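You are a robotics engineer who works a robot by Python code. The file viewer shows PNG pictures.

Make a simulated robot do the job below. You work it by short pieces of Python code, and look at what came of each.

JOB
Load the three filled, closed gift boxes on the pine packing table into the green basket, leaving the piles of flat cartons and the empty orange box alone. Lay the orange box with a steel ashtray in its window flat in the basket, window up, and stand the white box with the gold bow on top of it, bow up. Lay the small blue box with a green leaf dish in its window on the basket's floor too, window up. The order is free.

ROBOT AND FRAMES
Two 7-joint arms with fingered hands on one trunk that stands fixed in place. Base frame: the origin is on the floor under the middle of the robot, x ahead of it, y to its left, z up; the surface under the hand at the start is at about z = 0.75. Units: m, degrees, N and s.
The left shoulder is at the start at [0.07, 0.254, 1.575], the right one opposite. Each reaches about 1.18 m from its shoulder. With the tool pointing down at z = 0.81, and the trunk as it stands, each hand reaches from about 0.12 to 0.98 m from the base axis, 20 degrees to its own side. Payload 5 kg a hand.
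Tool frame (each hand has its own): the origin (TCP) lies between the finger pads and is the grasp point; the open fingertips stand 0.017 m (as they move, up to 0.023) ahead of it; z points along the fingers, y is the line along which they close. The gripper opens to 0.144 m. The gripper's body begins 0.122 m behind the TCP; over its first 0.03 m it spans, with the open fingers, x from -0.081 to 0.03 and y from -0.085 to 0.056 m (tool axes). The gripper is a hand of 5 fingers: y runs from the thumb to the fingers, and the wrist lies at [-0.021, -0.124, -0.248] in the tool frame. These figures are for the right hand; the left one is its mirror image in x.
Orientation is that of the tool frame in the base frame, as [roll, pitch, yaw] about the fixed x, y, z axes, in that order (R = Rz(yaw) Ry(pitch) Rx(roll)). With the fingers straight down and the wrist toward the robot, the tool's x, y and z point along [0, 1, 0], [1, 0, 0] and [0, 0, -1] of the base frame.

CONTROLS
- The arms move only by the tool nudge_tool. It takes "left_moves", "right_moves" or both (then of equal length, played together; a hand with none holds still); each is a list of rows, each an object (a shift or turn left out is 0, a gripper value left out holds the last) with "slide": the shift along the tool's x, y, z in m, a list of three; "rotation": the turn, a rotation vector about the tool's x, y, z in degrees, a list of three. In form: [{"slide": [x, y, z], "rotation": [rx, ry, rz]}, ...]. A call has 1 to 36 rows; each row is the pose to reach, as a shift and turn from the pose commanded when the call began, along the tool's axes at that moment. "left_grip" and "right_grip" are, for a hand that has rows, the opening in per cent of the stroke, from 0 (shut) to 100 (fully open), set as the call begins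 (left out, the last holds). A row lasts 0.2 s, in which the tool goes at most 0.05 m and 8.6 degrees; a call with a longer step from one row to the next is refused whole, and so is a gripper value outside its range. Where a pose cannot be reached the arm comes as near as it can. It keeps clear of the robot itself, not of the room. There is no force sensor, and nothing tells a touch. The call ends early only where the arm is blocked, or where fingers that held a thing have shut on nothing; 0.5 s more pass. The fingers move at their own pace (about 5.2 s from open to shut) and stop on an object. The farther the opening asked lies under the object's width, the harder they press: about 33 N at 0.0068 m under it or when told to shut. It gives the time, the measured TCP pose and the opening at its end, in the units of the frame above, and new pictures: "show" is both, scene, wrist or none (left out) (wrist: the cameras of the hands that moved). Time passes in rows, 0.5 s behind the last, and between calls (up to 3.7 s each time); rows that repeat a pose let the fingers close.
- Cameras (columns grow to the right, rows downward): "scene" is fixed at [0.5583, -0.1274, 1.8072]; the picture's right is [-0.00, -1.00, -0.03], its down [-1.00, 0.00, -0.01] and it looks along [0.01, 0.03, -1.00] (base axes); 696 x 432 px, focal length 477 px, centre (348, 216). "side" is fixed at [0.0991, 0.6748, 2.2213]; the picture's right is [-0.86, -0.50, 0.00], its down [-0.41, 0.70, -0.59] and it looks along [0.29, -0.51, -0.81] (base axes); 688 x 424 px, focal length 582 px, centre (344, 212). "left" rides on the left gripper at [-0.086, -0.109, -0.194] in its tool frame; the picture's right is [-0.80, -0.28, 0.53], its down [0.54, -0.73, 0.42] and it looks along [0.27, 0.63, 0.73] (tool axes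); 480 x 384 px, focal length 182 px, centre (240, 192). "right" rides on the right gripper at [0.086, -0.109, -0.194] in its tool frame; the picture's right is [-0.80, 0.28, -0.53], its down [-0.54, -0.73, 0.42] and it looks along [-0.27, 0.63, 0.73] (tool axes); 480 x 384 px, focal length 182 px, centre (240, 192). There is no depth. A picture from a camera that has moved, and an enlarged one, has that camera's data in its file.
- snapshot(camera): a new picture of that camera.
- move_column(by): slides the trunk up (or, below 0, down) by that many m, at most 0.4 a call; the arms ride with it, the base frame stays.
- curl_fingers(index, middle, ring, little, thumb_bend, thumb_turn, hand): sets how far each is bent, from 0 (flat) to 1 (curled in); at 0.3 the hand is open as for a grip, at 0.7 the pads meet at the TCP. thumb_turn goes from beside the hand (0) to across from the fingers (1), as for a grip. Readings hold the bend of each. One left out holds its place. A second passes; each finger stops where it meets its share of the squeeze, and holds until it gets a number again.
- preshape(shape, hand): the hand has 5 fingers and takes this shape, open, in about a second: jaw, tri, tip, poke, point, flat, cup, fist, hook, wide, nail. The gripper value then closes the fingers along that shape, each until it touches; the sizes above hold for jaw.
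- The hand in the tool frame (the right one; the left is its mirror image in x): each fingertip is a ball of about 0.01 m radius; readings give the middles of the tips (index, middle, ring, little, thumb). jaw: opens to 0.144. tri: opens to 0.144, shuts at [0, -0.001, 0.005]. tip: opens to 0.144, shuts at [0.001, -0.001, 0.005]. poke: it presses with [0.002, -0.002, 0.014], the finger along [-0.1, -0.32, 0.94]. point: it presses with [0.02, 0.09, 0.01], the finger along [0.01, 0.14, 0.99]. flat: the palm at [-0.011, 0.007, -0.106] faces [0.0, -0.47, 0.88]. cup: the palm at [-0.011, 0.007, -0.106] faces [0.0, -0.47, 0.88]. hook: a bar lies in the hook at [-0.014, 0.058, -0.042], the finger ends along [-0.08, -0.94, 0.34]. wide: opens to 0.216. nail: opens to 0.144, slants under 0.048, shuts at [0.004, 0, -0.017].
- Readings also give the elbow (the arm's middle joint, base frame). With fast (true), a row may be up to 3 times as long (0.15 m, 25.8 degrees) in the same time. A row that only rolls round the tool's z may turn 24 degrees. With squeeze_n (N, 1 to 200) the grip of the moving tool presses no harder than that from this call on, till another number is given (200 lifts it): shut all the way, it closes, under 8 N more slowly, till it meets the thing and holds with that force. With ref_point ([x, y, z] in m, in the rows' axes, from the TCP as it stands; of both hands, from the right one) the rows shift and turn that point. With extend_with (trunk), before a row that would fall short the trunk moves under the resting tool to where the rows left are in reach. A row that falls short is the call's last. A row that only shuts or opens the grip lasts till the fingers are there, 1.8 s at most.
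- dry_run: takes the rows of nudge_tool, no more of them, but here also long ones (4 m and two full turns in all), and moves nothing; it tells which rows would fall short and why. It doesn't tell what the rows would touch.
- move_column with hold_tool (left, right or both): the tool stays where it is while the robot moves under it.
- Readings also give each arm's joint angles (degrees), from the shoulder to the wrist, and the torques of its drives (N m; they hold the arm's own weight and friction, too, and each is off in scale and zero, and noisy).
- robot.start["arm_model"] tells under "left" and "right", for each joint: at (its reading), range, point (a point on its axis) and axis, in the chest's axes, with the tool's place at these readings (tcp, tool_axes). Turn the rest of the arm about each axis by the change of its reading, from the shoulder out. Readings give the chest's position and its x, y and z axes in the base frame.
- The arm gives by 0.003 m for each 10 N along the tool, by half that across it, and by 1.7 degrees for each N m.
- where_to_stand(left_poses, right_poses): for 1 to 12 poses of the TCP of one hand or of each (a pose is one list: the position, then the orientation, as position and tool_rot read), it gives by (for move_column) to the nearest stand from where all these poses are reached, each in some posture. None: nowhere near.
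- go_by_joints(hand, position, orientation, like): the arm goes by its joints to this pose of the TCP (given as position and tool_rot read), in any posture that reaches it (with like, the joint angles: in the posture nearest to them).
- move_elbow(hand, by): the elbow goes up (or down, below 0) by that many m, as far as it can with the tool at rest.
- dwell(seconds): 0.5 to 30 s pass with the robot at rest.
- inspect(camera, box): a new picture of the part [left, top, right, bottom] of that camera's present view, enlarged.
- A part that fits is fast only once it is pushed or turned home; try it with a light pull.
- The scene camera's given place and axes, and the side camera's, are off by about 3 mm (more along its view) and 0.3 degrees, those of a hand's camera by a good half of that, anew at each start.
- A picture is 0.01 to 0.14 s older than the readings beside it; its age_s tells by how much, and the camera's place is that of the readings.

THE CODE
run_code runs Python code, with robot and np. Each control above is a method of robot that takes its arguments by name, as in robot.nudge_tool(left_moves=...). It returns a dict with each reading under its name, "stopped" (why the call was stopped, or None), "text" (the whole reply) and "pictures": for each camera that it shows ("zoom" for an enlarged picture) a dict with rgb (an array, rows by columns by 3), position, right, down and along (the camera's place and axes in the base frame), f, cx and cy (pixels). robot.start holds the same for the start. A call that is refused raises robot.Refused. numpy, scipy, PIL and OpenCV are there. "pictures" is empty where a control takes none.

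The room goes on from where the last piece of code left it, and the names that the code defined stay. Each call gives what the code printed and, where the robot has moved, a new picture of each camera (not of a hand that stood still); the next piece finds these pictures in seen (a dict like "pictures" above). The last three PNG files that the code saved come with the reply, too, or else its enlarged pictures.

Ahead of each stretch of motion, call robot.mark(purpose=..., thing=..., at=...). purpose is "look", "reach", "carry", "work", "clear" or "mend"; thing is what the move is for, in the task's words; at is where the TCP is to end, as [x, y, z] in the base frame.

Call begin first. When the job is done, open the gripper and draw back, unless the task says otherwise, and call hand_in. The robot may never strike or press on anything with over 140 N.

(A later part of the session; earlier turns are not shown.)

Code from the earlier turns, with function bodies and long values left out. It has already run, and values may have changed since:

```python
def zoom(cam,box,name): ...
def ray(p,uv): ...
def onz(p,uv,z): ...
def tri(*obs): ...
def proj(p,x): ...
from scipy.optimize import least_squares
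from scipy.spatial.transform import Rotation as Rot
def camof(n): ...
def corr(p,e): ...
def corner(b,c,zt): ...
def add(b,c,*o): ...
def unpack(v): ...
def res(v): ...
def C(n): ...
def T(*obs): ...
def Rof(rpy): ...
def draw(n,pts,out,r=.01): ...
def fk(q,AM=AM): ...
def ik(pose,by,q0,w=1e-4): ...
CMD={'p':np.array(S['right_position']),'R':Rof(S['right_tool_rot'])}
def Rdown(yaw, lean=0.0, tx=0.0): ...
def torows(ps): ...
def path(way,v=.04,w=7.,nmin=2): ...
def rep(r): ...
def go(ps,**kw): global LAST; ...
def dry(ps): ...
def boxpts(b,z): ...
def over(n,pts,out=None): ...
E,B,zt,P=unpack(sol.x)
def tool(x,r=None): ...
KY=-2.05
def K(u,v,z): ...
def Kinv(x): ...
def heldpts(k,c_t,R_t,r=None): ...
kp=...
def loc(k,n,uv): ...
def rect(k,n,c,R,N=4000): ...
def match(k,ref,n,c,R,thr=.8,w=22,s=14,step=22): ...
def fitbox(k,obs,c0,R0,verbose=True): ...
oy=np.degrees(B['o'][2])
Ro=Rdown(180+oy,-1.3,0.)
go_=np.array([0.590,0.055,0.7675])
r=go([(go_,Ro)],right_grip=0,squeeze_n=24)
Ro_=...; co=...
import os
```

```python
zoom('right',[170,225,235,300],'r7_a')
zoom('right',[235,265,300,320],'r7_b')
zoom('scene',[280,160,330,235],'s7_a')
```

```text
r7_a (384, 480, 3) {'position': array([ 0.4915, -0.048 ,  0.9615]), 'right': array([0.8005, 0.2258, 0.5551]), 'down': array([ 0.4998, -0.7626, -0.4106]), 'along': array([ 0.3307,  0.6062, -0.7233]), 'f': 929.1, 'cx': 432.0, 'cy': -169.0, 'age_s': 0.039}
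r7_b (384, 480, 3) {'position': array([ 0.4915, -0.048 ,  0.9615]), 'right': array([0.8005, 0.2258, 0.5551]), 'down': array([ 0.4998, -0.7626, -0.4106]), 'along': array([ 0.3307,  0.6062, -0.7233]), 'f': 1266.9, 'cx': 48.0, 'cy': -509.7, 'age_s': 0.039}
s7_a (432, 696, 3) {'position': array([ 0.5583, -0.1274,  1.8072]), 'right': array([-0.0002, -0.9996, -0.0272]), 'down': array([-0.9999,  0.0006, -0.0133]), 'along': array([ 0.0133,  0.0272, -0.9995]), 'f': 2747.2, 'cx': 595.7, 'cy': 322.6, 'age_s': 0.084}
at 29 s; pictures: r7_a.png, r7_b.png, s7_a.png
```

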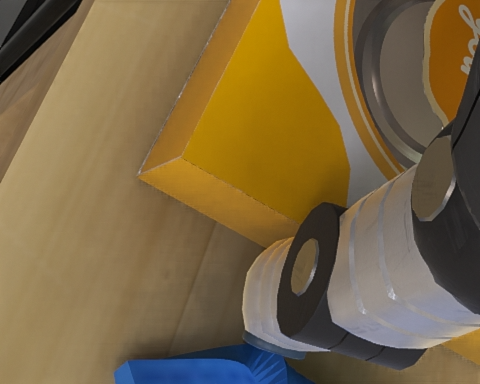

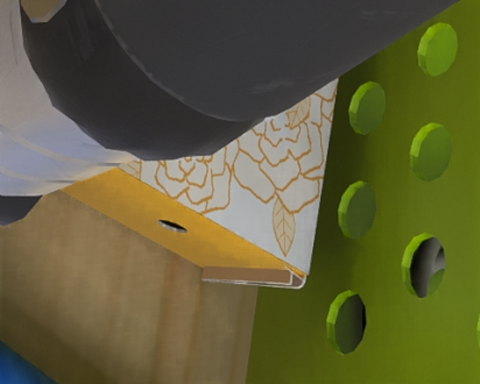

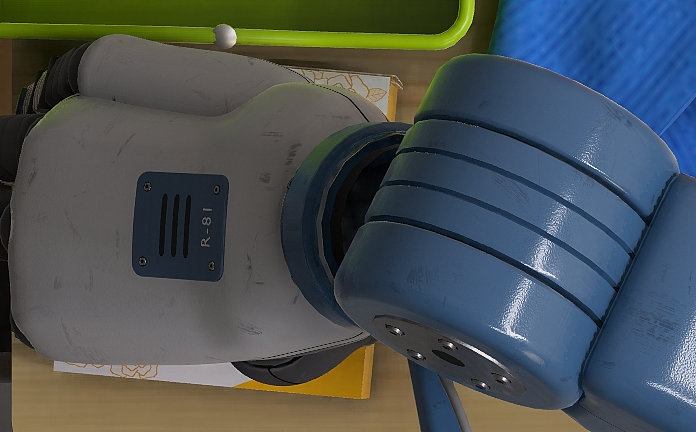

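```python
robot.mark(purpose='mend',thing='orange box with a steel ashtray',at=go_.tolist())
r=go([(go_,Ro)],squeeze_n=13)
zoom('right',[235,265,300,320],'r8_b')
zoom('right',[160,150,300,330],'r8_o')
zoom('scene',[230,150,330,235],'s8_h')
```

```text
{'stopped': None, 't': 29.9, 'right_position': [0.5891, 0.0544, 0.7684], 'right_tool_rot': [-179.9, 1.6, 175.9], 'right_finger_gap': 0.1249, 'right_shape': 'jaw', 'right_bend': [0.35, 0.38, 0.38, 0.4, 0.36, 0.98], 'right_fingertips': [[0.0078, 0.0715, 0.0067], [-0.0156, 0.0677, 0.0051], [-0.0393, 0.0682, 0.0002], [-0.0603, 0.0663, -0.019], [0.0008, -0.0653, 0.0062]], 'right_joint angles': [40.5, 25.5, -56.9, 106.2, 62.5, -71.1, -25.5], 'right_joint torques': [36.33, 1.54, 14.31, 12.51, 0.82, 1.56, -0.11], 'right_elbow': [0.3686, -0.4318, 0.9263], "right joints allow a turn about the tool's z of": [120.0, -170.0], 'chest position': [0.0043, 0.0, 1.2434]}
err [-0.0009 -0.0006  0.0009] [-0.1211 -0.2921 -0.0455]
r8_b (384, 480, 3) {'position': array([ 0.4905, -0.0484,  0.9608]), 'right': array([0.7987, 0.2281, 0.5568]), 'down': array([ 0.5021, -0.7625, -0.408 ]), 'along': array([ 0.3315,  0.6055, -0.7236]), 'f': 1266.9, 'cx': 48.0, 'cy': -509.7, 'age_s': 0.02}
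r8_o (384, 480, 3) {'position': array([ 0.4905, -0.0484,  0.9608]), 'right': array([0.7987, 0.2281, 0.5568]), 'down': array([ 0.5021, -0.7625, -0.408 ]), 'along': array([ 0.3315,  0.6055, -0.7236]), 'f': 387.1, 'cx': 261.3, 'cy': 89.6, 'age_s': 0.02}
s8_h (432, 696, 3) {'position': array([ 0.5583, -0.1274,  1.8072]), 'right': array([-0.0002, -0.9996, -0.0272]), 'down': array([-0.9999,  0.0006, -0.0133]), 'along': array([ 0.0133,  0.0272, -0.9995]), 'f': 2424.0, 'cx': 693.6, 'cy': 335.4, 'age_s': 0.065}
at 30 s; pictures: scene, side, r8_b.png, r8_o.png, s8_h.png
```

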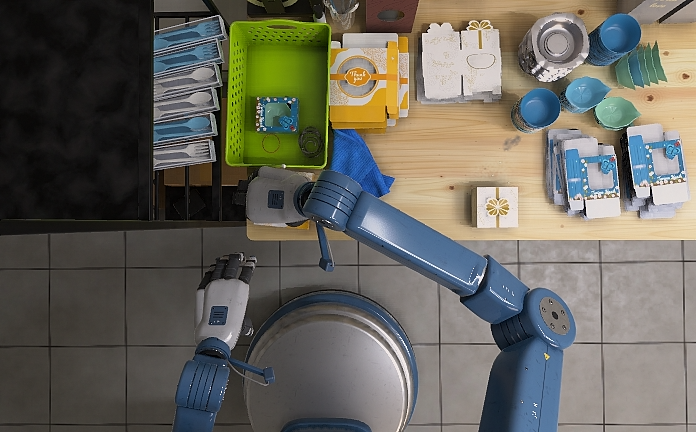

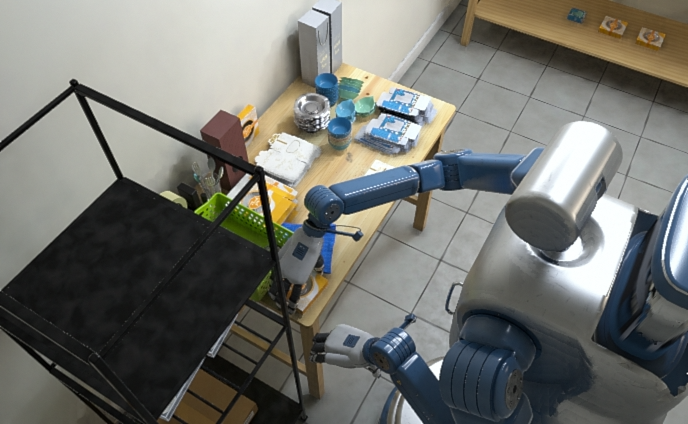

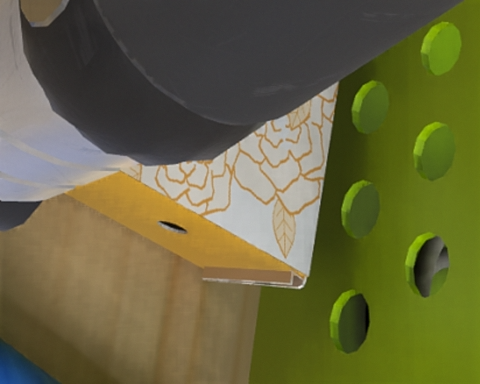

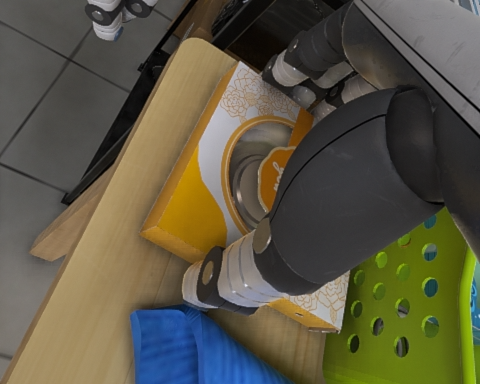

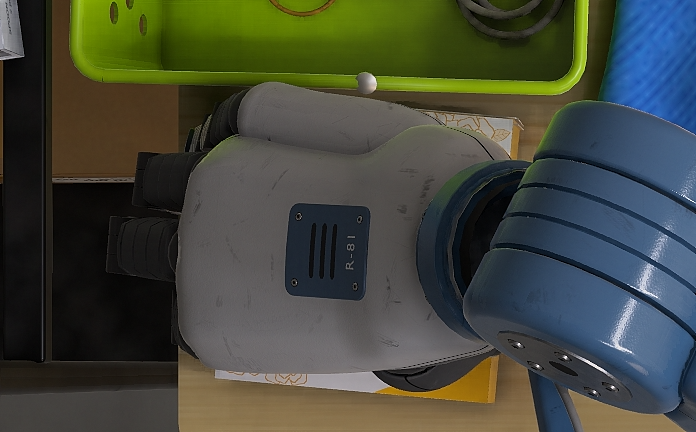

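```python
po=K(0.0725-0.023,-0.008,0.772)
robot.mark(purpose='carry',thing='orange box with a steel ashtray',at=po.tolist())
LAST8=LAST
r=go(path([(go_+[-.002,0,.008],Ro),(go_+[-.013,-.003,.045],Rdown(180+oy+1.5,-1.3))],v=.018))
zoom('right',[160,150,300,330],'r9_o')
zoom('left',[150,0,300,110],'l9_o')
zoom('scene',[230,150,330,245],'s9_h')
```

```text
{'stopped': None, 't': 31.3, 'right_position': [0.5771, 0.0518, 0.8129], 'right_tool_rot': [179.9, 1.3, 177.5], 'right_finger_gap': 0.1248, 'right_shape': 'jaw', 'right_bend': [0.34, 0.38, 0.39, 0.42, 0.36, 0.98], 'right_fingertips': [[0.0081, 0.0724, 0.007], [-0.0164, 0.0678, 0.0045], [-0.039, 0.0678, 0.0009], [-0.0592, 0.0639, -0.019], [0.0015, -0.0676, 0.0054]], 'right_joint angles': [42.8, 26.1, -55.7, 110.0, 65.2, -74.8, -23.3], 'right_joint torques': [36.56, 2.42, 15.72, 12.25, 0.92, 1.9, -0.18], 'right_elbow': [0.3794, -0.4311, 0.9409], "right joints allow a turn about the tool's z of": [110.0, -170.0], 'chest position': [0.0044, 0.0, 1.2434]}
err [ 0.0001 -0.0002  0.0004] [ 0.0999 -0.0044  0.0592]
r9_o (384, 480, 3) {'position': array([ 0.4825, -0.0529,  1.0056]), 'right': array([0.7959, 0.2486, 0.5521]), 'down': array([ 0.5187, -0.7503, -0.4099]), 'along': array([ 0.3122,  0.6126, -0.7261]), 'f': 387.1, 'cx': 261.3, 'cy': 89.6, 'age_s': 0.031}
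l9_o (384, 480, 3) {'position': array([0.282 , 0.0596, 0.9042]), 'right': array([-0.2869, -0.7957, -0.5334]), 'down': array([-0.7258,  0.544 , -0.4211]), 'along': array([ 0.6252,  0.2664, -0.7337]), 'f': 580.7, 'cx': 288.0, 'cy': 614.4, 'age_s': 0.046}
s9_h (432, 696, 3) {'position': array([ 0.5583, -0.1274,  1.8072]), 'right': array([-0.0002, -0.9996, -0.0272]), 'down': array([-0.9999,  0.0006, -0.0133]), 'along': array([ 0.0133,  0.0272, -0.9995]), 'f': 2168.9, 'cx': 657.2, 'cy': 300.1, 'age_s': 0.109}
at 31 s; pictures: scene, right, side, r9_o.png, l9_o.png, s9_h.png
```

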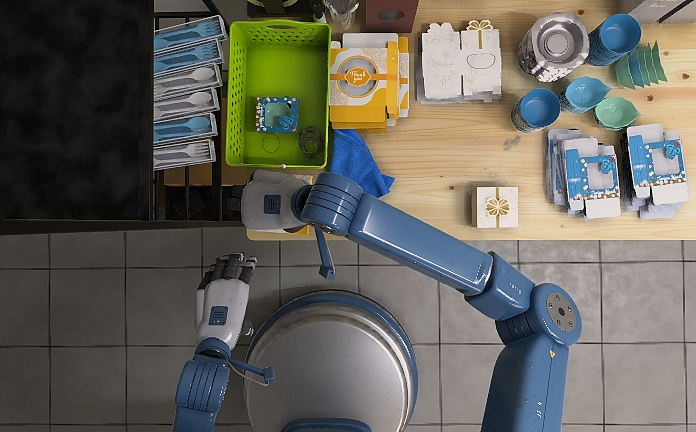

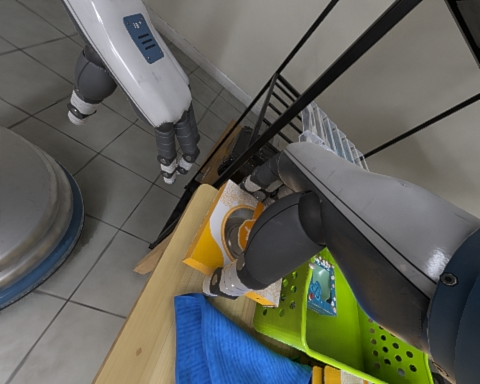

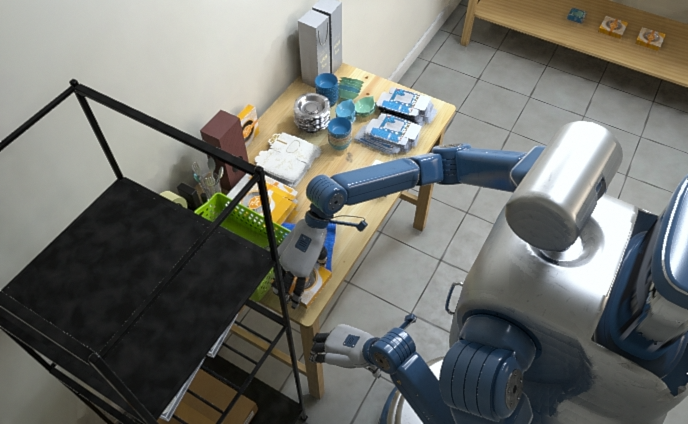

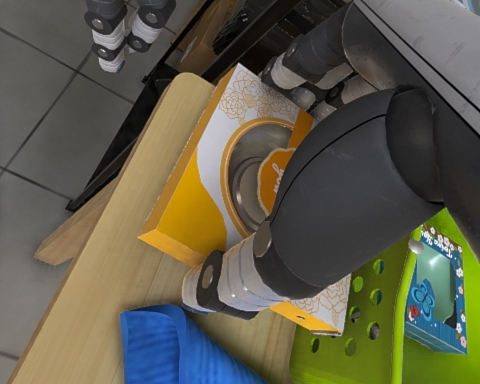

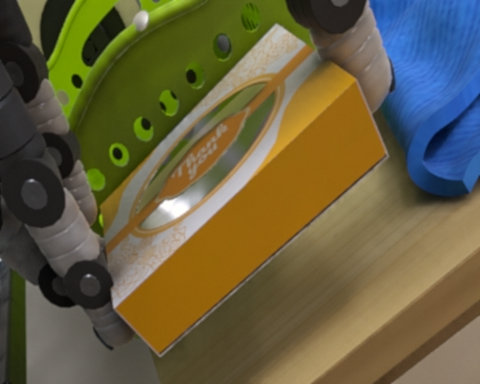

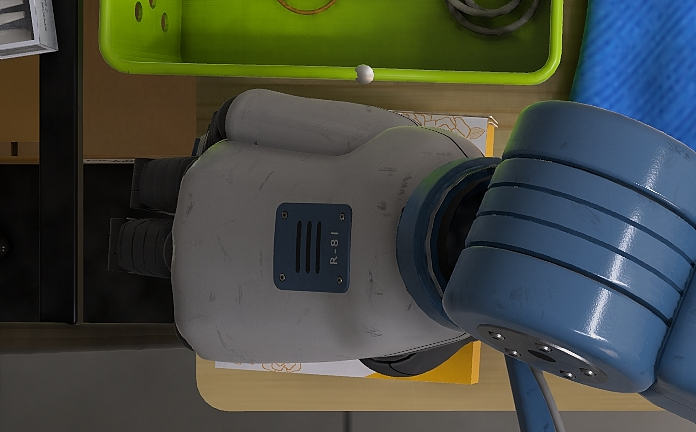

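```python
B0={k:v.copy() for k,v in B.items()};B={k:v.copy() for k,v in B.items()}
def fitw(k,obs,c0,R0):
    lx,ly,h=B0[k][3:];cp={n:C(n) for n in set(o[1] for o in obs)}
    def pts(v,c): return v[:3]+Rot.from_rotvec(v[3:6]).as_matrix()@R0@np.array([c[0]*lx/2,c[1]*v[6]/2,(c[2]-.5)*h])
    def f(v): return np.r_[np.concatenate([proj(cp[n],pts(v,c))-uv for c,n,uv in obs]),(v[:3]-c0)/.01,v[3:6]/.15,(v[6]-ly)/.01]
    s=least_squares(f,np.r_[c0,0,0,0,ly],x_scale=.001,loss='soft_l1');R=Rot.from_rotvec(s.x[3:6]).as_matrix()@R0
    print(k,len(obs),'centre',s.x[:3],'rpy',Rot.from_matrix(R).as_euler('xyz',degrees=True),'w',s.x[6].round(4),'rms',np.sqrt((s.fun[:-7]**2).mean()).round(2))
    return s.x[:3],R
c,R=fitw('o',match('o','s_orange','r8_o',co,Ro_,thr=.75,w=30,s=20,step=24)+[((-1,1,1),'r8_o',(239,61)),((-1,-1,0),'r8_o',(140,233)),((-1,-1,1),'r8_o',(158,225.5)),((1,-1,1),'r8_o',(341,329))],co,Ro_);print(tool(c,LAST8))
Rn=Rof(r['right_tool_rot']);pn=np.array(r['right_position'])
c,R=pn+Rn@tool(c,LAST8),Rn@Rof(LAST8['right_tool_rot']).T@R
c,R=fitw('o',match('o','s_orange','r9_o',c,R,thr=.75,w=30,s=20,step=24)+[((-1,1,1),'r9_o',(238,62)),((-1,-1,0),'r9_o',(138,237)),((1,-1,1),'r9_o',(343,333))],c,R)
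co_t=tool(c);Ro_t=Rn.T@R;print(co_t)
cw,Rw=fitw('o',[((-1,1,1),'l9_o',(114,309)),((-1,1,0),'l9_o',(160,357)),((-1,-1,0),'l9_o',(389,156)),((-1,-1,1),'l9_o',(357,79)),((1,-1,1),'l9_o',(277,24)),((-1,1,1),'s9_h',(215,367)),((-1,-1,1),'s9_h',(470,384)),((1,-1,1),'s9_h',(488,118))],c,R)
print('knuckle',tool(onz(C('s9_h'),(109,245),.813+.05)))
os.remove('m.png')
```

```text
o 26 centre [0.6112 0.053  0.7637] rpy [-0.4302  0.2062 -5.4806] w 0.1173 rms 0.3
[-0.022   0.0002  0.0054]
o 31 centre [0.5994 0.0494 0.8085] rpy [-0.9698 -0.3526 -3.9824] w 0.1177 rms 0.3
[-0.0223 -0.0014  0.0049]
o 8 centre [0.5989 0.0484 0.807 ] rpy [-1.1852 -0.6018 -3.9235] w 0.1187 rms 1.48
knuckle [-0.0166  0.0965 -0.0496]
at 31 s; pictures: none, as the robot has not moved
```

```python
Rq=Rof([0,0,KY])@Ro_t.T
print(Rot.from_matrix(Rq).as_euler('xyz',degrees=True))
po=K(0.0735,-0.0075,.7655)-Rq@co_t;print(po,Kinv(po))
R1=CMD['R']
way=[([0.574,0.050,0.868],R1),([0.615,0.048,0.907],Rq),([0.81,po[1]+.002,0.903],Rq),([po[0]-.005,po[1],0.872],Rq)]
ps=path(way+[([po[0]-.001,po[1],0.818],Rq)],v=.034)
for p,R in ps: print(p,'far edge',p+R@(co_t+Ro_t@[.061,0,-.0127]))
d=robot.dry_run(right_moves=torows(ps+[(po,Rq)]));print(d['text'])
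assert 'fall short' not in d['text']
robot.mark(purpose='carry',thing='orange box with a steel ashtray',at=po.tolist())
r=go(ps)
zoom('right',[160,150,300,330],'r10_o')
zoom('right',[100,110,380,370],'r10_k');over('r10_k',kp)
zoom('scene',[220,10,340,140],'s10_k');over('s10_k',kp+list(heldpts('o',co_t,Ro_t).values()))
```

```text
[178.9212   0.9725 179.416 ]
[0.8699 0.0389 0.77  ] [ 0.0511 -0.0067  0.77  ]
[0.5755 0.0516 0.8258] far edge [0.6587 0.0446 0.8091]
[0.5741 0.0506 0.8524] far edge [0.6573 0.0437 0.8357]
[0.5806 0.0494 0.8842] far edge [0.6639 0.0432 0.8673]
[0.6062 0.0484 0.905 ] far edge [0.6895 0.0444 0.8878]
[0.6393 0.047  0.9069] far edge [0.7226 0.0433 0.8897]
[0.6726 0.0457 0.9067] far edge [0.7559 0.042  0.8894]
[0.706  0.0445 0.9062] far edge [0.7893 0.0408 0.889 ]
[0.7393 0.0434 0.9055] far edge [0.8226 0.0397 0.8883]
[0.7727 0.0422 0.9046] far edge [0.856  0.0385 0.8873]
[0.806  0.0411 0.9032] far edge [0.8893 0.0373 0.886 ]
[0.8381 0.0399 0.8951] far edge [0.9214 0.0361 0.8779]
[0.8639 0.0389 0.8748] far edge [0.9472 0.0352 0.8576]
[0.8679 0.0389 0.8466] far edge [0.9512 0.0352 0.8294]
[0.8688 0.0389 0.8275] far edge [0.952  0.0352 0.8103]
[0.8689 0.0389 0.818 ] far edge [0.9521 0.0352 0.8008]
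every row is in reach
right fingertips at the last pose, as now bent (base frame): [[0.863, 0.111, 0.765], [0.887, 0.106, 0.767], [0.91, 0.105, 0.773], [0.93, 0.101, 0.792], [0.869, -0.029, 0.765]]
{'stopped': None, 't': 34.8, 'right_position': [0.8688, 0.0386, 0.8183], 'right_tool_rot': [179.2, 1.0, 179.5], 'right_finger_gap': 0.1243, 'right_shape': 'jaw', 'right_bend': [0.34, 0.38, 0.39, 0.42, 0.36, 0.98], 'right_fingertips': [[0.0081, 0.0724, 0.007], [-0.0164, 0.0678, 0.0045], [-0.039, 0.0678, 0.0009], [-0.0592, 0.0639, -0.019], [0.0015, -0.0676, 0.0054]], 'right_joint angles': [62.1, 7.2, -49.6, 50.2, 78.0, -76.1, -62.0], 'right_joint torques': [54.56, -0.11, 12.14, 13.04, 1.95, 1.08, -0.15], 'right_elbow': [0.4922, -0.2862, 1.0462], "right joints allow a turn about the tool's z of": [180.0, -20.0], 'chest position': [0.007, 0.0003, 1.2436]}
err [-0.0001 -0.0003  0.0003] [-0.279  -0.0249  0.0792]
r10_o (384, 480, 3) {'position': array([ 0.7776, -0.0736,  1.0086]), 'right': array([0.7893, 0.2687, 0.552 ]), 'down': array([ 0.5436, -0.7239, -0.4248]), 'along': array([ 0.2855,  0.6355, -0.7175]), 'f': 387.1, 'cx': 261.3, 'cy': 89.6, 'age_s': 0.033}
r10_k (384, 480, 3) {'position': array([ 0.7776, -0.0736,  1.0086]), 'right': array([0.7893, 0.2687, 0.552 ]), 'down': array([ 0.5436, -0.7239, -0.4248]), 'along': array([ 0.2855,  0.6355, -0.7175]), 'f': 268.0, 'cx': 240.0, 'cy': 121.1, 'age_s': 0.033}
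s10_k (432, 696, 3) {'position': array([ 0.5583, -0.1274,  1.8072]), 'right': array([-0.0002, -0.9996, -0.0272]), 'down': array([-0.9999,  0.0006, -0.0133]), 'along': array([ 0.0133,  0.0272, -0.9995]), 'f': 1584.9, 'cx': 574.0, 'cy': 684.6, 'age_s': 0.078}
at 35 s; pictures: scene, right, side, r10_o.png, r10_k.png, s10_k.png
```

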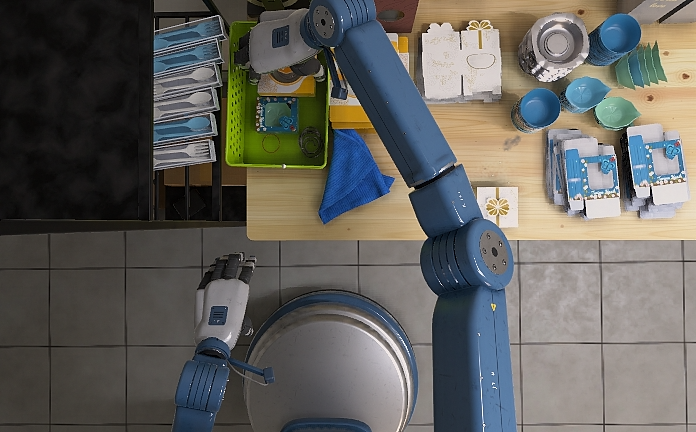

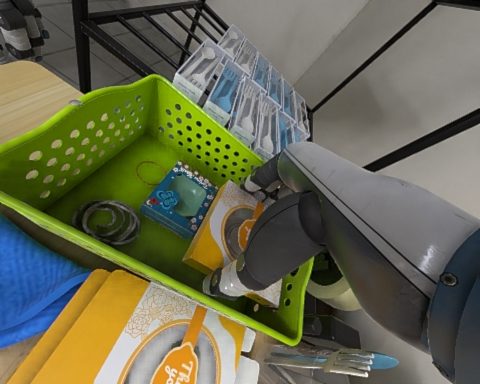

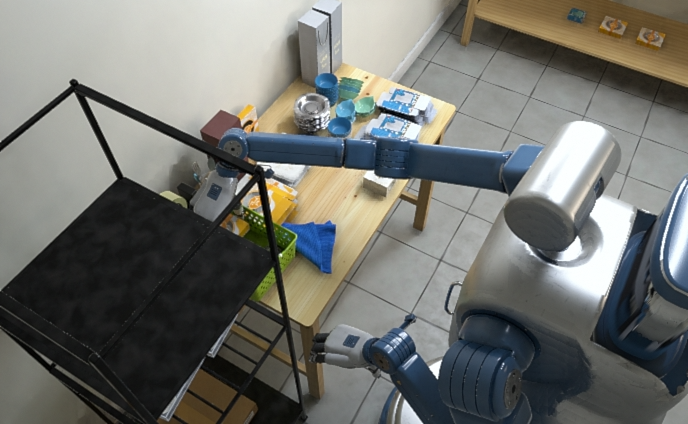

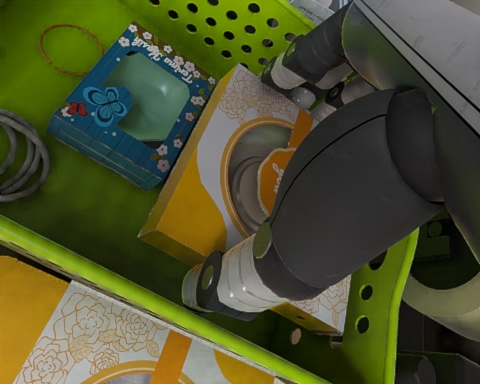

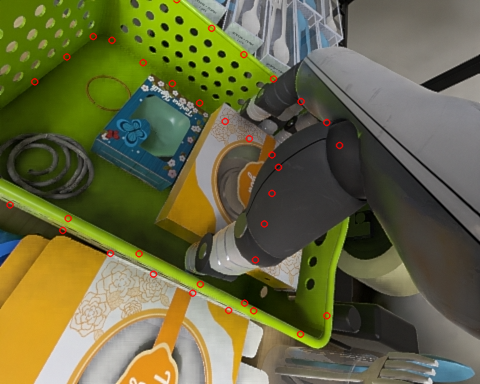

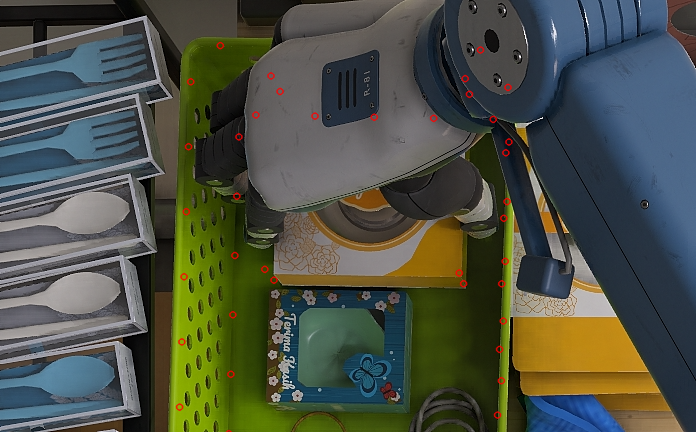

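```python
zoom('right',[130,150,240,245],'r10_b')
zoom('scene',[225,45,335,115],'s10_o')
cbw=K(-0.0266,0.0146,.7683)
c,R=cbw,Rof([0,0,-90+KY])
for it in range(2): c,R=fitbox('b',match('b','s_bw','r10_b',c,R,s=24),c,R)
print('blue by hand cam',Kinv(c))
Rn=Rof(r['right_tool_rot']);pn=np.array(r['right_position'])
c,R=pn+Rn@co_t,Rn@Ro_t
c,R=fitw('o',match('o','s_orange','r10_o',c,R,thr=.75,w=30,s=20,step=24)+[((-1,1,1),'r10_o',(238,62)),((-1,-1,0),'r10_o',(138,237)),((1,-1,1),'r10_o',(343,333))],c,R)
print('orange by hand cam',Kinv(c),tool(c),co_t)
c,R=fitw('o',match('o','s_orange','s10_o',c+[-.002,-.003,0],R,thr=.8,w=30,s=20,step=20),c,R);print('orange by scene',Kinv(c))
os.remove('m.png')
```

```text
r10_b (384, 480, 3) {'position': array([ 0.7776, -0.0736,  1.0086]), 'right': array([0.7893, 0.2687, 0.552 ]), 'down': array([ 0.5436, -0.7239, -0.4248]), 'along': array([ 0.2855,  0.6355, -0.7175]), 'f': 733.5, 'cx': 462.3, 'cy': 169.8, 'age_s': 0.033}
s10_o (432, 696, 3) {'position': array([ 0.5583, -0.1274,  1.8072]), 'right': array([-0.0002, -0.9996, -0.0272]), 'down': array([-0.9999,  0.0006, -0.0133]), 'along': array([ 0.0133,  0.0272, -0.9995]), 'f': 2943.4, 'cx': 767.7, 'cy': 1055.3, 'age_s': 0.078}
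b 100 centre [0.7944 0.0658 0.7673] rpy [ -0.0926  -0.0773 -91.8523] rms 1.2
b 102 centre [0.7944 0.0658 0.7673] rpy [ -0.14    -0.0261 -91.8508] rms 1.6
blue by hand cam [-0.0253  0.0174  0.7673]
o 35 centre [0.8897 0.0363 0.8125] rpy [ 0.0684 -0.3779 -1.8962] w 0.1179 rms 1.05
orange by hand cam [ 0.0711 -0.0086  0.8125] [-0.0208 -0.0022  0.0061] [-0.0223 -0.0014  0.0049]
o 29 centre [0.8888 0.0339 0.8115] rpy [ 0.1594  0.3539 -1.7328] w 0.1189 rms 0.21
orange by scene [ 0.0702 -0.0111  0.8115]
at 35 s; pictures: r10_b.png, s10_o.png
```

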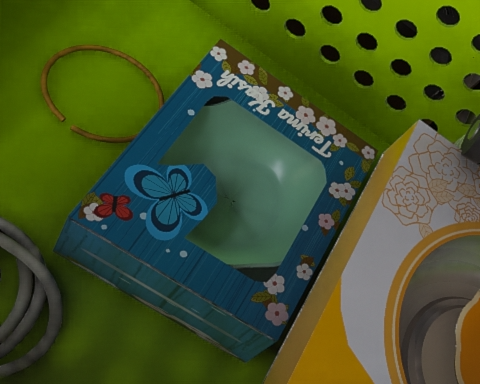

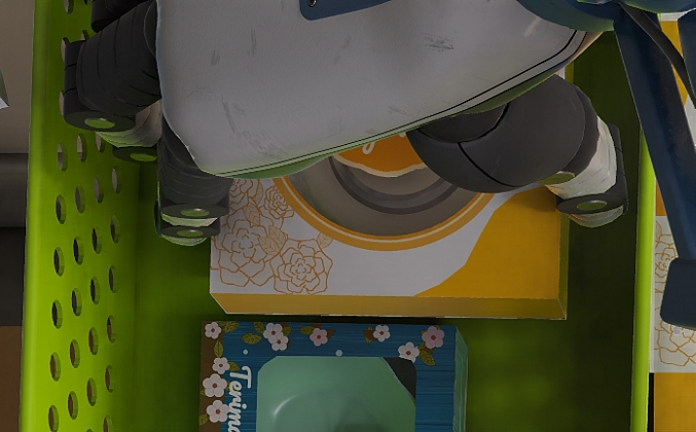

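```python
print('knuckle',Kinv(onz(C('s10_o'),(64,70),.865)),'thumb',Kinv(onz(C('s10_o'),(628,195),.83)))
sh=Rof([0,0,KY])@np.array([.0037,.004,0])
po=CMD['p']+sh;po[2]=0.7702
robot.mark(purpose='carry',thing='orange box with a steel ashtray',at=po.tolist())
r=go(path([([po[0]+.0005,po[1],0.806],Rq),(po,Rq)],v=.012))
zoom('right',[160,150,300,330],'r11_o')
zoom('right',[130,150,240,245],'r11_b')
zoom('scene',[225,45,335,115],'s11_o')
Rn=Rof(r['right_tool_rot']);pn=np.array(r['right_position'])
c,R=pn+Rn@co_t,Rn@Ro_t
c,R=fitw('o',match('o','s_orange','r11_o',c,R,thr=.75,w=30,s=20,step=24),c,R);print(Kinv(c),tool(c))
c,R=fitw('o',match('o','s_orange','s11_o',c+[-.002,-.003,0],R,thr=.8,w=30,s=20,step=20),c,R);print('orange by scene',Kinv(c))
os.remove('m.png')
```

```text
knuckle [0.0697 0.0884 0.865 ] thumb [ 0.0435 -0.0928  0.83  ]
{'stopped': None, 't': 36.7, 'right_position': [0.8731, 0.0424, 0.7703], 'right_tool_rot': [179.2, 1.0, 179.5], 'right_finger_gap': 0.1242, 'right_shape': 'jaw', 'right_bend': [0.34, 0.38, 0.39, 0.42, 0.36, 0.98], 'right_fingertips': [[0.0081, 0.0724, 0.007], [-0.0164, 0.0678, 0.0045], [-0.0382, 0.0672, 0.0011], [-0.0592, 0.0639, -0.019], [0.0022, -0.068, 0.0056]], 'right_joint angles': [61.5, 5.2, -51.2, 43.9, 79.1, -72.6, -66.6], 'right_joint torques': [54.67, -1.1, 11.04, 12.8, 2.09, 0.81, -0.24], 'right_elbow': [0.4911, -0.2686, 1.0401], "right joints allow a turn about the tool's z of": [170.0, -10.0], 'chest position': [0.0068, 0.0003, 1.2433]}
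err [ 0.0004 -0.0004  0.0001] [-0.279  -0.0249  0.0792]
r11_o (384, 480, 3) {'position': array([ 0.7822, -0.0674,  0.9643]), 'right': array([0.7887, 0.2678, 0.5533]), 'down': array([ 0.5441, -0.7231, -0.4255]), 'along': array([ 0.2861,  0.6368, -0.7161]), 'f': 387.1, 'cx': 261.3, 'cy': 89.6, 'age_s': 0.025}
r11_b (384, 480, 3) {'position': array([ 0.7822, -0.0674,  0.9643]), 'right': array([0.7887, 0.2678, 0.5533]), 'down': array([ 0.5441, -0.7231, -0.4255]), 'along': array([ 0.2861,  0.6368, -0.7161]), 'f': 733.5, 'cx': 462.3, 'cy': 169.8, 'age_s': 0.025}
s11_o (432, 696, 3) {'position': array([ 0.5583, -0.1274,  1.8072]), 'right': array([-0.0002, -0.9996, -0.0272]), 'down': array([-0.9999,  0.0006, -0.0133]), 'along': array([ 0.0133,  0.0272, -0.9995]), 'f': 2943.4, 'cx': 767.7, 'cy': 1055.3, 'age_s': 0.104}
o 28 centre [0.8949 0.0435 0.7668] rpy [ 0.144  -0.106  -2.2052] w 0.1192 rms 0.22
[ 0.0759 -0.0013  0.7668] [-0.0217  0.0013  0.0039]
o 28 centre [0.8923 0.0378 0.7637] rpy [ 0.523   2.27   -1.7853] w 0.1193 rms 0.21
orange by scene [ 0.0736 -0.007   0.7637]
at 37 s; pictures: scene, right, side, r11_o.png, r11_b.png, s11_o.png
```

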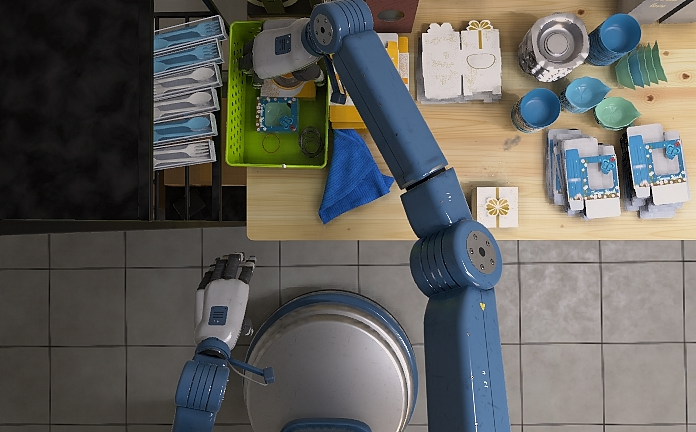

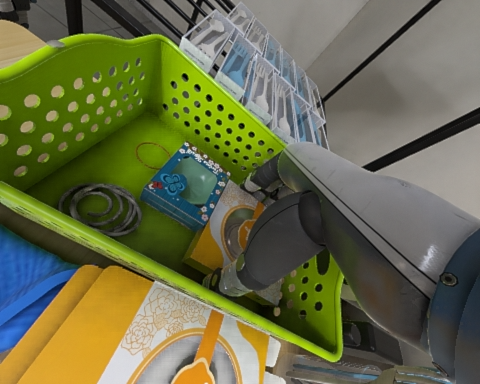

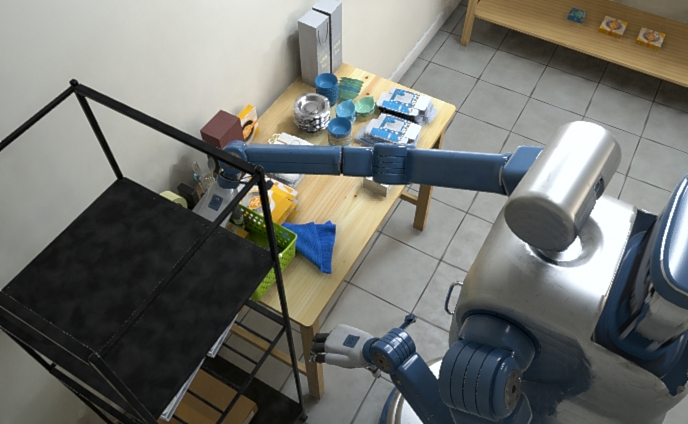

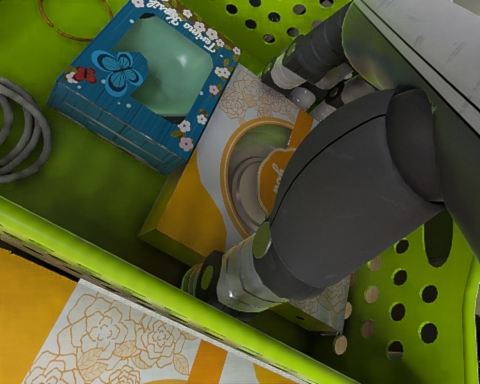

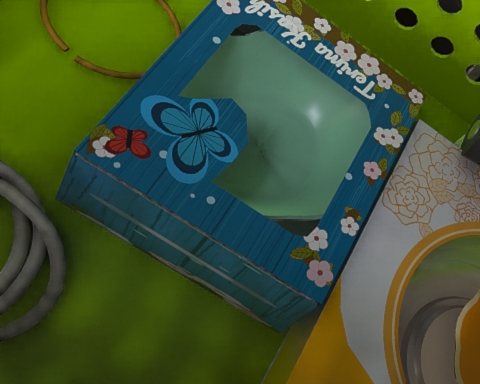

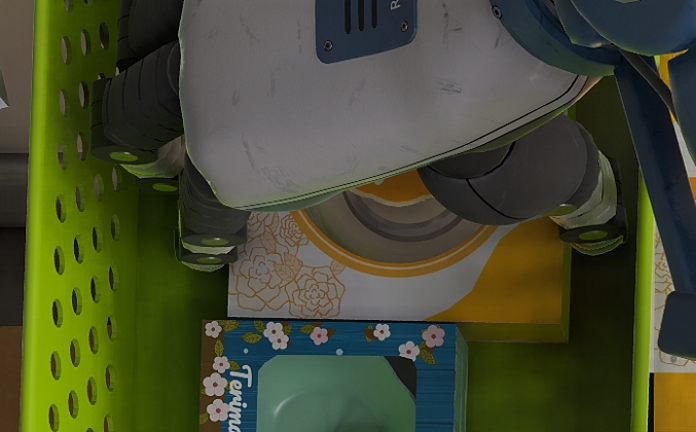

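```python
pr_=po+np.array([0,0.0012,0])
robot.mark(purpose='clear',thing='orange box with a steel ashtray',at=[float(po[0]),float(po[1]),0.88])
r=go([(pr_,Rq)]*3,right_grip=88.5)
zoom('right',[160,150,300,330],'r12_o')
zoom('scene',[225,45,335,115],'s12_o')
```

```text
{'stopped': None, 't': 38.5, 'right_position': [0.8723, 0.0452, 0.772], 'right_tool_rot': [179.0, 1.0, 179.4], 'right_finger_gap': 0.1264, 'right_shape': 'jaw', 'right_bend': [0.34, 0.37, 0.38, 0.44, 0.36, 0.98], 'right_fingertips': [[0.0082, 0.0721, 0.0071], [-0.0153, 0.069, 0.0049], [-0.0384, 0.0694, 0.0], [-0.0578, 0.0595, -0.0185], [0.0013, -0.0715, 0.0047]], 'right_joint angles': [61.4, 5.1, -51.3, 44.2, 79.0, -72.5, -66.4], 'right_joint torques': [54.37, -0.55, 11.19, 12.76, 2.08, 0.74, -0.24], 'right_elbow': [0.4933, -0.2683, 1.0408], "right joints allow a turn about the tool's z of": [170.0, -10.0], 'chest position': [0.007, 0.0004, 1.2433]}
err [-0.0004  0.0012  0.0018] [-0.079  -0.0267 -0.0173]
r12_o (384, 480, 3) {'position': array([ 0.7815, -0.0674,  0.9639]), 'right': array([0.7882, 0.2679, 0.554 ]), 'down': array([ 0.5441, -0.7239, -0.4241]), 'along': array([ 0.2875,  0.6358, -0.7164]), 'f': 387.1, 'cx': 261.3, 'cy': 89.6, 'age_s': 0.035}
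s12_o (432, 696, 3) {'position': array([ 0.5583, -0.1274,  1.8072]), 'right': array([-0.0002, -0.9996, -0.0272]), 'down': array([-0.9999,  0.0006, -0.0133]), 'along': array([ 0.0133,  0.0272, -0.9995]), 'f': 2943.4, 'cx': 767.7, 'cy': 1055.3, 'age_s': 0.08}
at 39 s; pictures: scene, side, r12_o.png, s12_o.png
```

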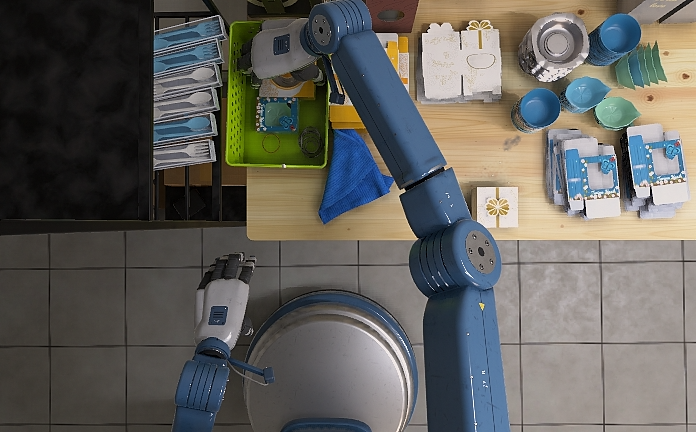

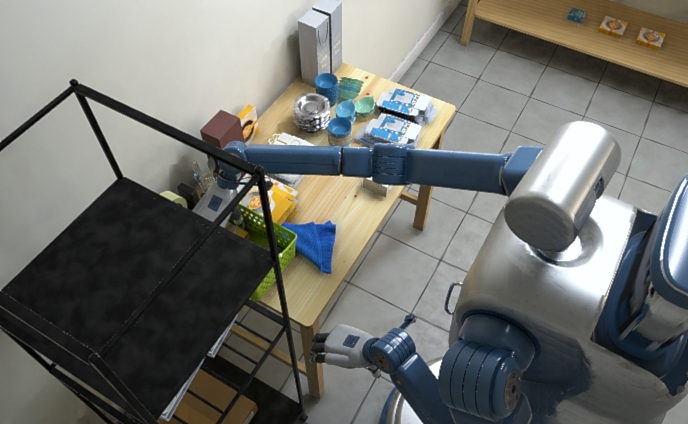

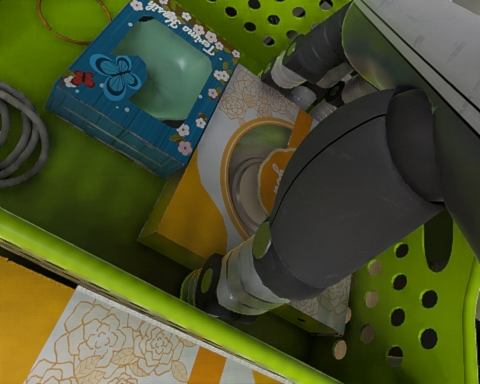

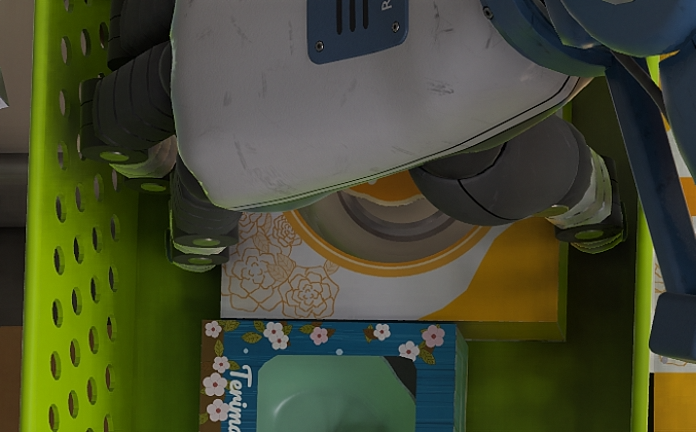

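```python
p1=pr_+[0,-0.002,0]
ps=[(pr_+[0,-.001,0],Rq),(p1+[0,0,.001],Rq)]+[(p1+[-dx,0,dz],Rq) for dx,dz in[(0,.007),(0,.022),(0,.048),(.002,.078),(.005,.102),(.008,.113)]]
r=go(ps,right_grip=92.5)
zoom('scene',[225,30,335,135],'s13_o')
zoom('right',[120,150,330,350],'r13_o')
zoom('scene',[455,170,535,245],'s13_w')
```

```text
{'stopped': None, 't': 40.8, 'right_position': [0.8648, 0.0414, 0.8839], 'right_tool_rot': [179.0, 1.0, 179.3], 'right_finger_gap': 0.1341, 'right_shape': 'jaw', 'right_bend': [0.32, 0.33, 0.33, 0.34, 0.34, 0.98], 'right_fingertips': [[0.0084, 0.0762, 0.0055], [-0.0145, 0.0765, 0.0066], [-0.0397, 0.0764, 0.0017], [-0.0603, 0.0738, -0.0242], [0.0006, -0.0786, 0.0036]], 'right_joint angles': [64.9, 8.6, -49.2, 55.5, 78.7, -79.6, -56.5], 'right_joint torques': [55.7, -0.53, 13.5, 12.08, 1.96, 1.07, -0.23], 'right_elbow': [0.5002, -0.2966, 1.0676], "right joints allow a turn about the tool's z of": [190.0, -30.0], 'chest position': [0.0069, 0.0001, 1.2433]}
err [ 0.0001 -0.0006  0.0007] [-0.0791 -0.0267 -0.1173]
s13_o (432, 696, 3) {'position': array([ 0.5583, -0.1274,  1.8072]), 'right': array([-0.0002, -0.9996, -0.0272]), 'down': array([-0.9999,  0.0006, -0.0133]), 'along': array([ 0.0133,  0.0272, -0.9995]), 'f': 1962.3, 'cx': 627.8, 'cy': 765.3, 'age_s': 0.104}
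r13_o (384, 480, 3) {'position': array([ 0.7734, -0.0699,  1.0754]), 'right': array([0.7881, 0.2696, 0.5534]), 'down': array([ 0.5448, -0.724 , -0.4231]), 'along': array([ 0.2866,  0.6349, -0.7175]), 'f': 348.4, 'cx': 268.8, 'cy': 80.6, 'age_s': 0.025}
s13_w (432, 696, 3) {'position': array([ 0.5583, -0.1274,  1.8072]), 'right': array([-0.0002, -0.9996, -0.0272]), 'down': array([-0.9999,  0.0006, -0.0133]), 'along': array([ 0.0133,  0.0272, -0.9995]), 'f': 2747.2, 'cx': -498.7, 'cy': 265.0, 'age_s': 0.104}
at 41 s; pictures: scene, right, side, s13_o.png, r13_o.png, s13_w.png
```

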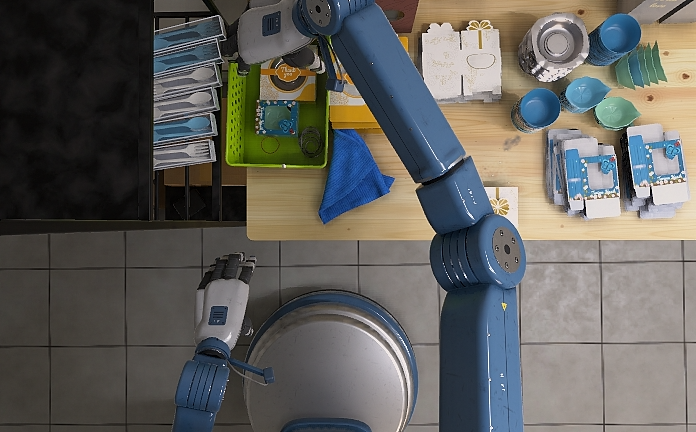

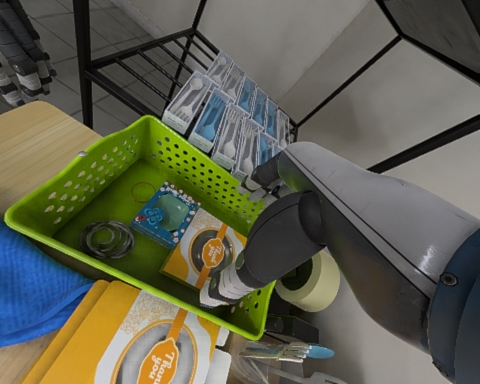

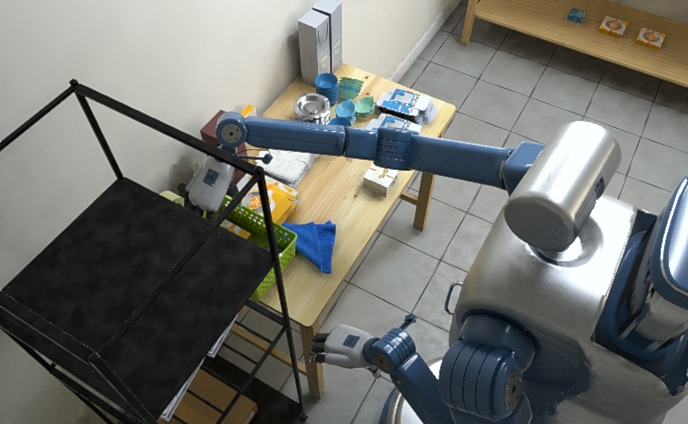

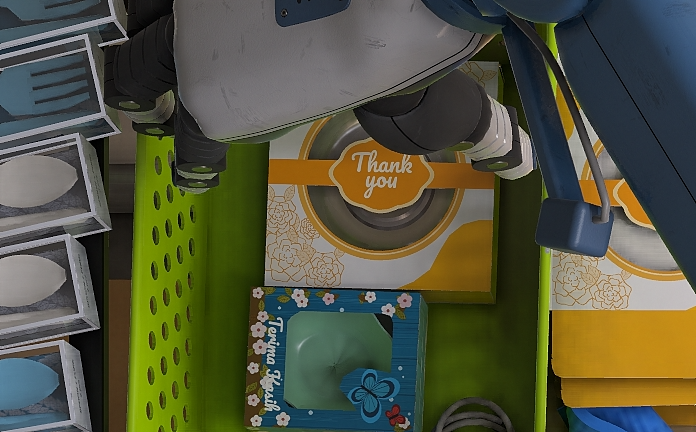

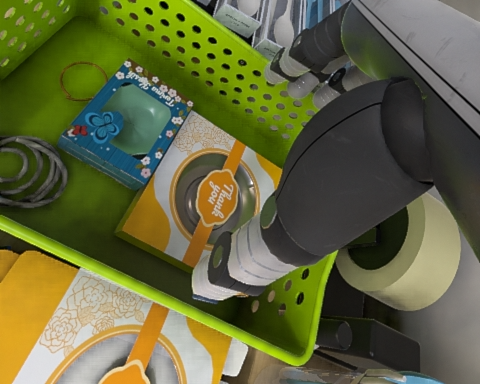

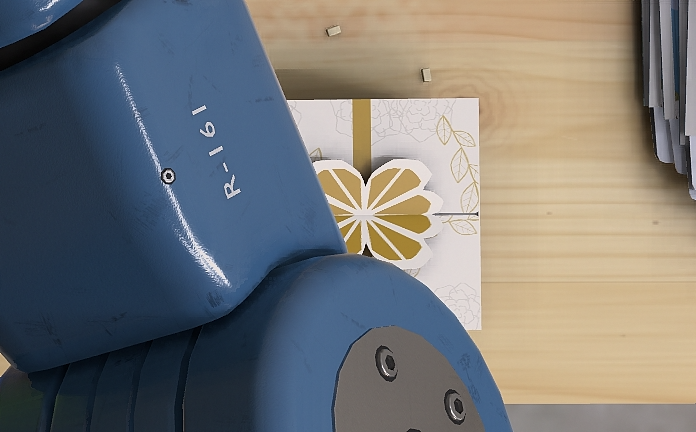

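```python
zoom('right',[125,170,215,255],'r13_b')
zoom('right',[155,195,265,300],'r13_o2')
zoom('scene',[240,85,330,165],'s13_b')
c,R=K(-0.034,0.017,.7683),Rof([0,0,-90+KY])
for it in range(2): c,R=fitbox('b',match('b','s_bw','r13_b',c,R,s=24),c,R)
print(Kinv(c))
c,R=K(-0.034,0.017,.7683),Rof([0,0,-90+KY])
for it in range(2): c,R=fitbox('b',match('b','s_bw','s13_b',c,R,s=24),c,R)
print(Kinv(c))
for n in('r13_o2','s13_o'):
    c,R=K(0.066,-0.006,.765),Rof([0,0,KY])
    for it in range(2): c,R=fitw('o',match('o','s_orange',n,c,R,thr=.8,w=30,s=24,step=24),c,R)
    print(Kinv(c))
os.remove('m.png')
```

```text
r13_b (384, 480, 3) {'position': array([ 0.7734, -0.0699,  1.0754]), 'right': array([0.7881, 0.2696, 0.5534]), 'down': array([ 0.5448, -0.724 , -0.4231]), 'along': array([ 0.2866,  0.6349, -0.7175]), 'f': 819.8, 'cx': 556.2, 'cy': 99.4, 'age_s': 0.025}
r13_o2 (384, 480, 3) {'position': array([ 0.7734, -0.0699,  1.0754]), 'right': array([0.7881, 0.2696, 0.5534]), 'down': array([ 0.5448, -0.724 , -0.4231]), 'along': array([ 0.2866,  0.6349, -0.7175]), 'f': 663.6, 'cx': 349.7, 'cy': -11.0, 'age_s': 0.025}
s13_b (432, 696, 3) {'position': array([ 0.5583, -0.1274,  1.8072]), 'right': array([-0.0002, -0.9996, -0.0272]), 'down': array([-0.9999,  0.0006, -0.0133]), 'along': array([ 0.0133,  0.0272, -0.9995]), 'f': 2575.5, 'cx': 688.2, 'cy': 707.4, 'age_s': 0.104}
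b 100 centre [0.7881 0.0664 0.7687] rpy [ -0.1217  -0.244  -92.9461] rms 1.39
b 101 centre [0.788  0.0664 0.7687] rpy [ -0.1582  -0.2563 -92.9324] rms 1.86
[-0.0316  0.0178  0.7687]
b 99 centre [0.7866 0.0639 0.7681] rpy [  0.0871   0.197  -92.8421] rms 0.59
b 101 centre [0.7865 0.0638 0.7686] rpy [  0.0129   0.1864 -92.8398] rms 0.55
[-0.0331  0.0151  0.7686]
o 99 centre [0.8867 0.0406 0.7671] rpy [-0.2573  0.2786 -2.266 ] w 0.1202 rms 0.35
o 99 centre [0.8867 0.0407 0.767 ] rpy [ 0.0363  0.3536 -2.1423] w 0.1199 rms 0.38
[ 0.0679 -0.0043  0.767 ]
o 91 centre [0.8857 0.0383 0.7658] rpy [ 0.0018 -0.2163 -2.2353] w 0.1203 rms 0.24
o 91 centre [0.8859 0.0384 0.7652] rpy [-0.0275 -0.3627 -2.2678] w 0.1205 rms 0.24
[ 0.0672 -0.0067  0.7652]
at 41 s; pictures: r13_b.png, r13_o2.png, s13_b.png
```

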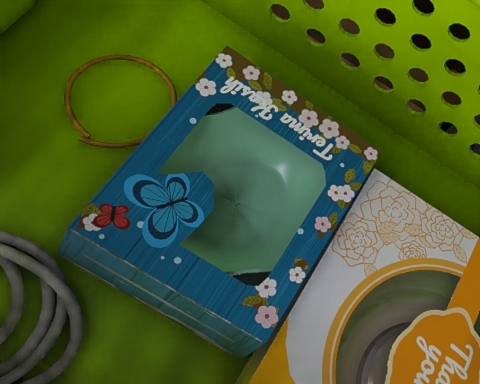

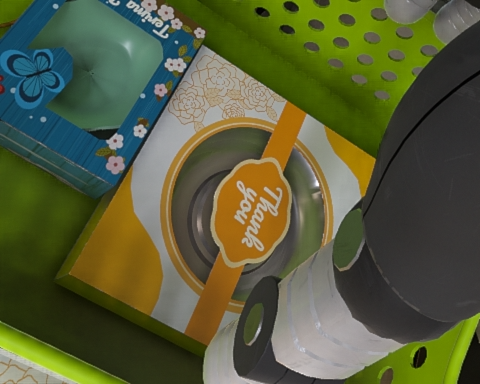

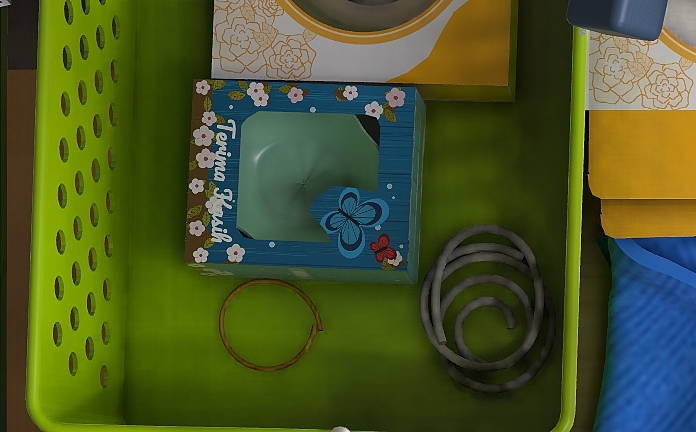

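```python
Rw_=Rdown(180,0)
gw=np.array([B['w'][0]-0.008,B['w'][1]+.001,0.7885])
ps=path([([0.80,-0.06,0.898],Rw_),([0.60,-0.375,0.868],Rw_),([gw[0],gw[1],0.835],Rw_),(gw,Rw_)],v=.042)
for p,R in ps: print(p)
d=robot.dry_run(right_moves=torows(ps));print(d['text'])
```

```text
[0.8563 0.0288 0.8859]
[0.8396 0.0024 0.8912]
[ 0.8185 -0.0309  0.8963]
[ 0.7972 -0.0643  0.898 ]
[ 0.7761 -0.0979  0.8977]
[ 0.7552 -0.1316  0.8969]
[ 0.7343 -0.1653  0.8955]
[ 0.7134 -0.199   0.8936]
[ 0.6925 -0.2327  0.891 ]
[ 0.6716 -0.2662  0.8876]
[ 0.6504 -0.2995  0.8834]
[ 0.629  -0.3324  0.8779]
[ 0.6071 -0.3648  0.8707]
[ 0.5868 -0.3931  0.8536]
[ 0.5808 -0.401   0.8225]
[ 0.5808 -0.401   0.7998]
[ 0.5808 -0.401   0.7885]
every row is in reach
right fingertips at the last pose, as now bent (base frame): [[0.573, -0.325, 0.784], [0.596, -0.324, 0.784], [0.621, -0.324, 0.789], [0.641, -0.327, 0.814], [0.581, -0.479, 0.786]]
at 41 s; pictures: scene, side
```

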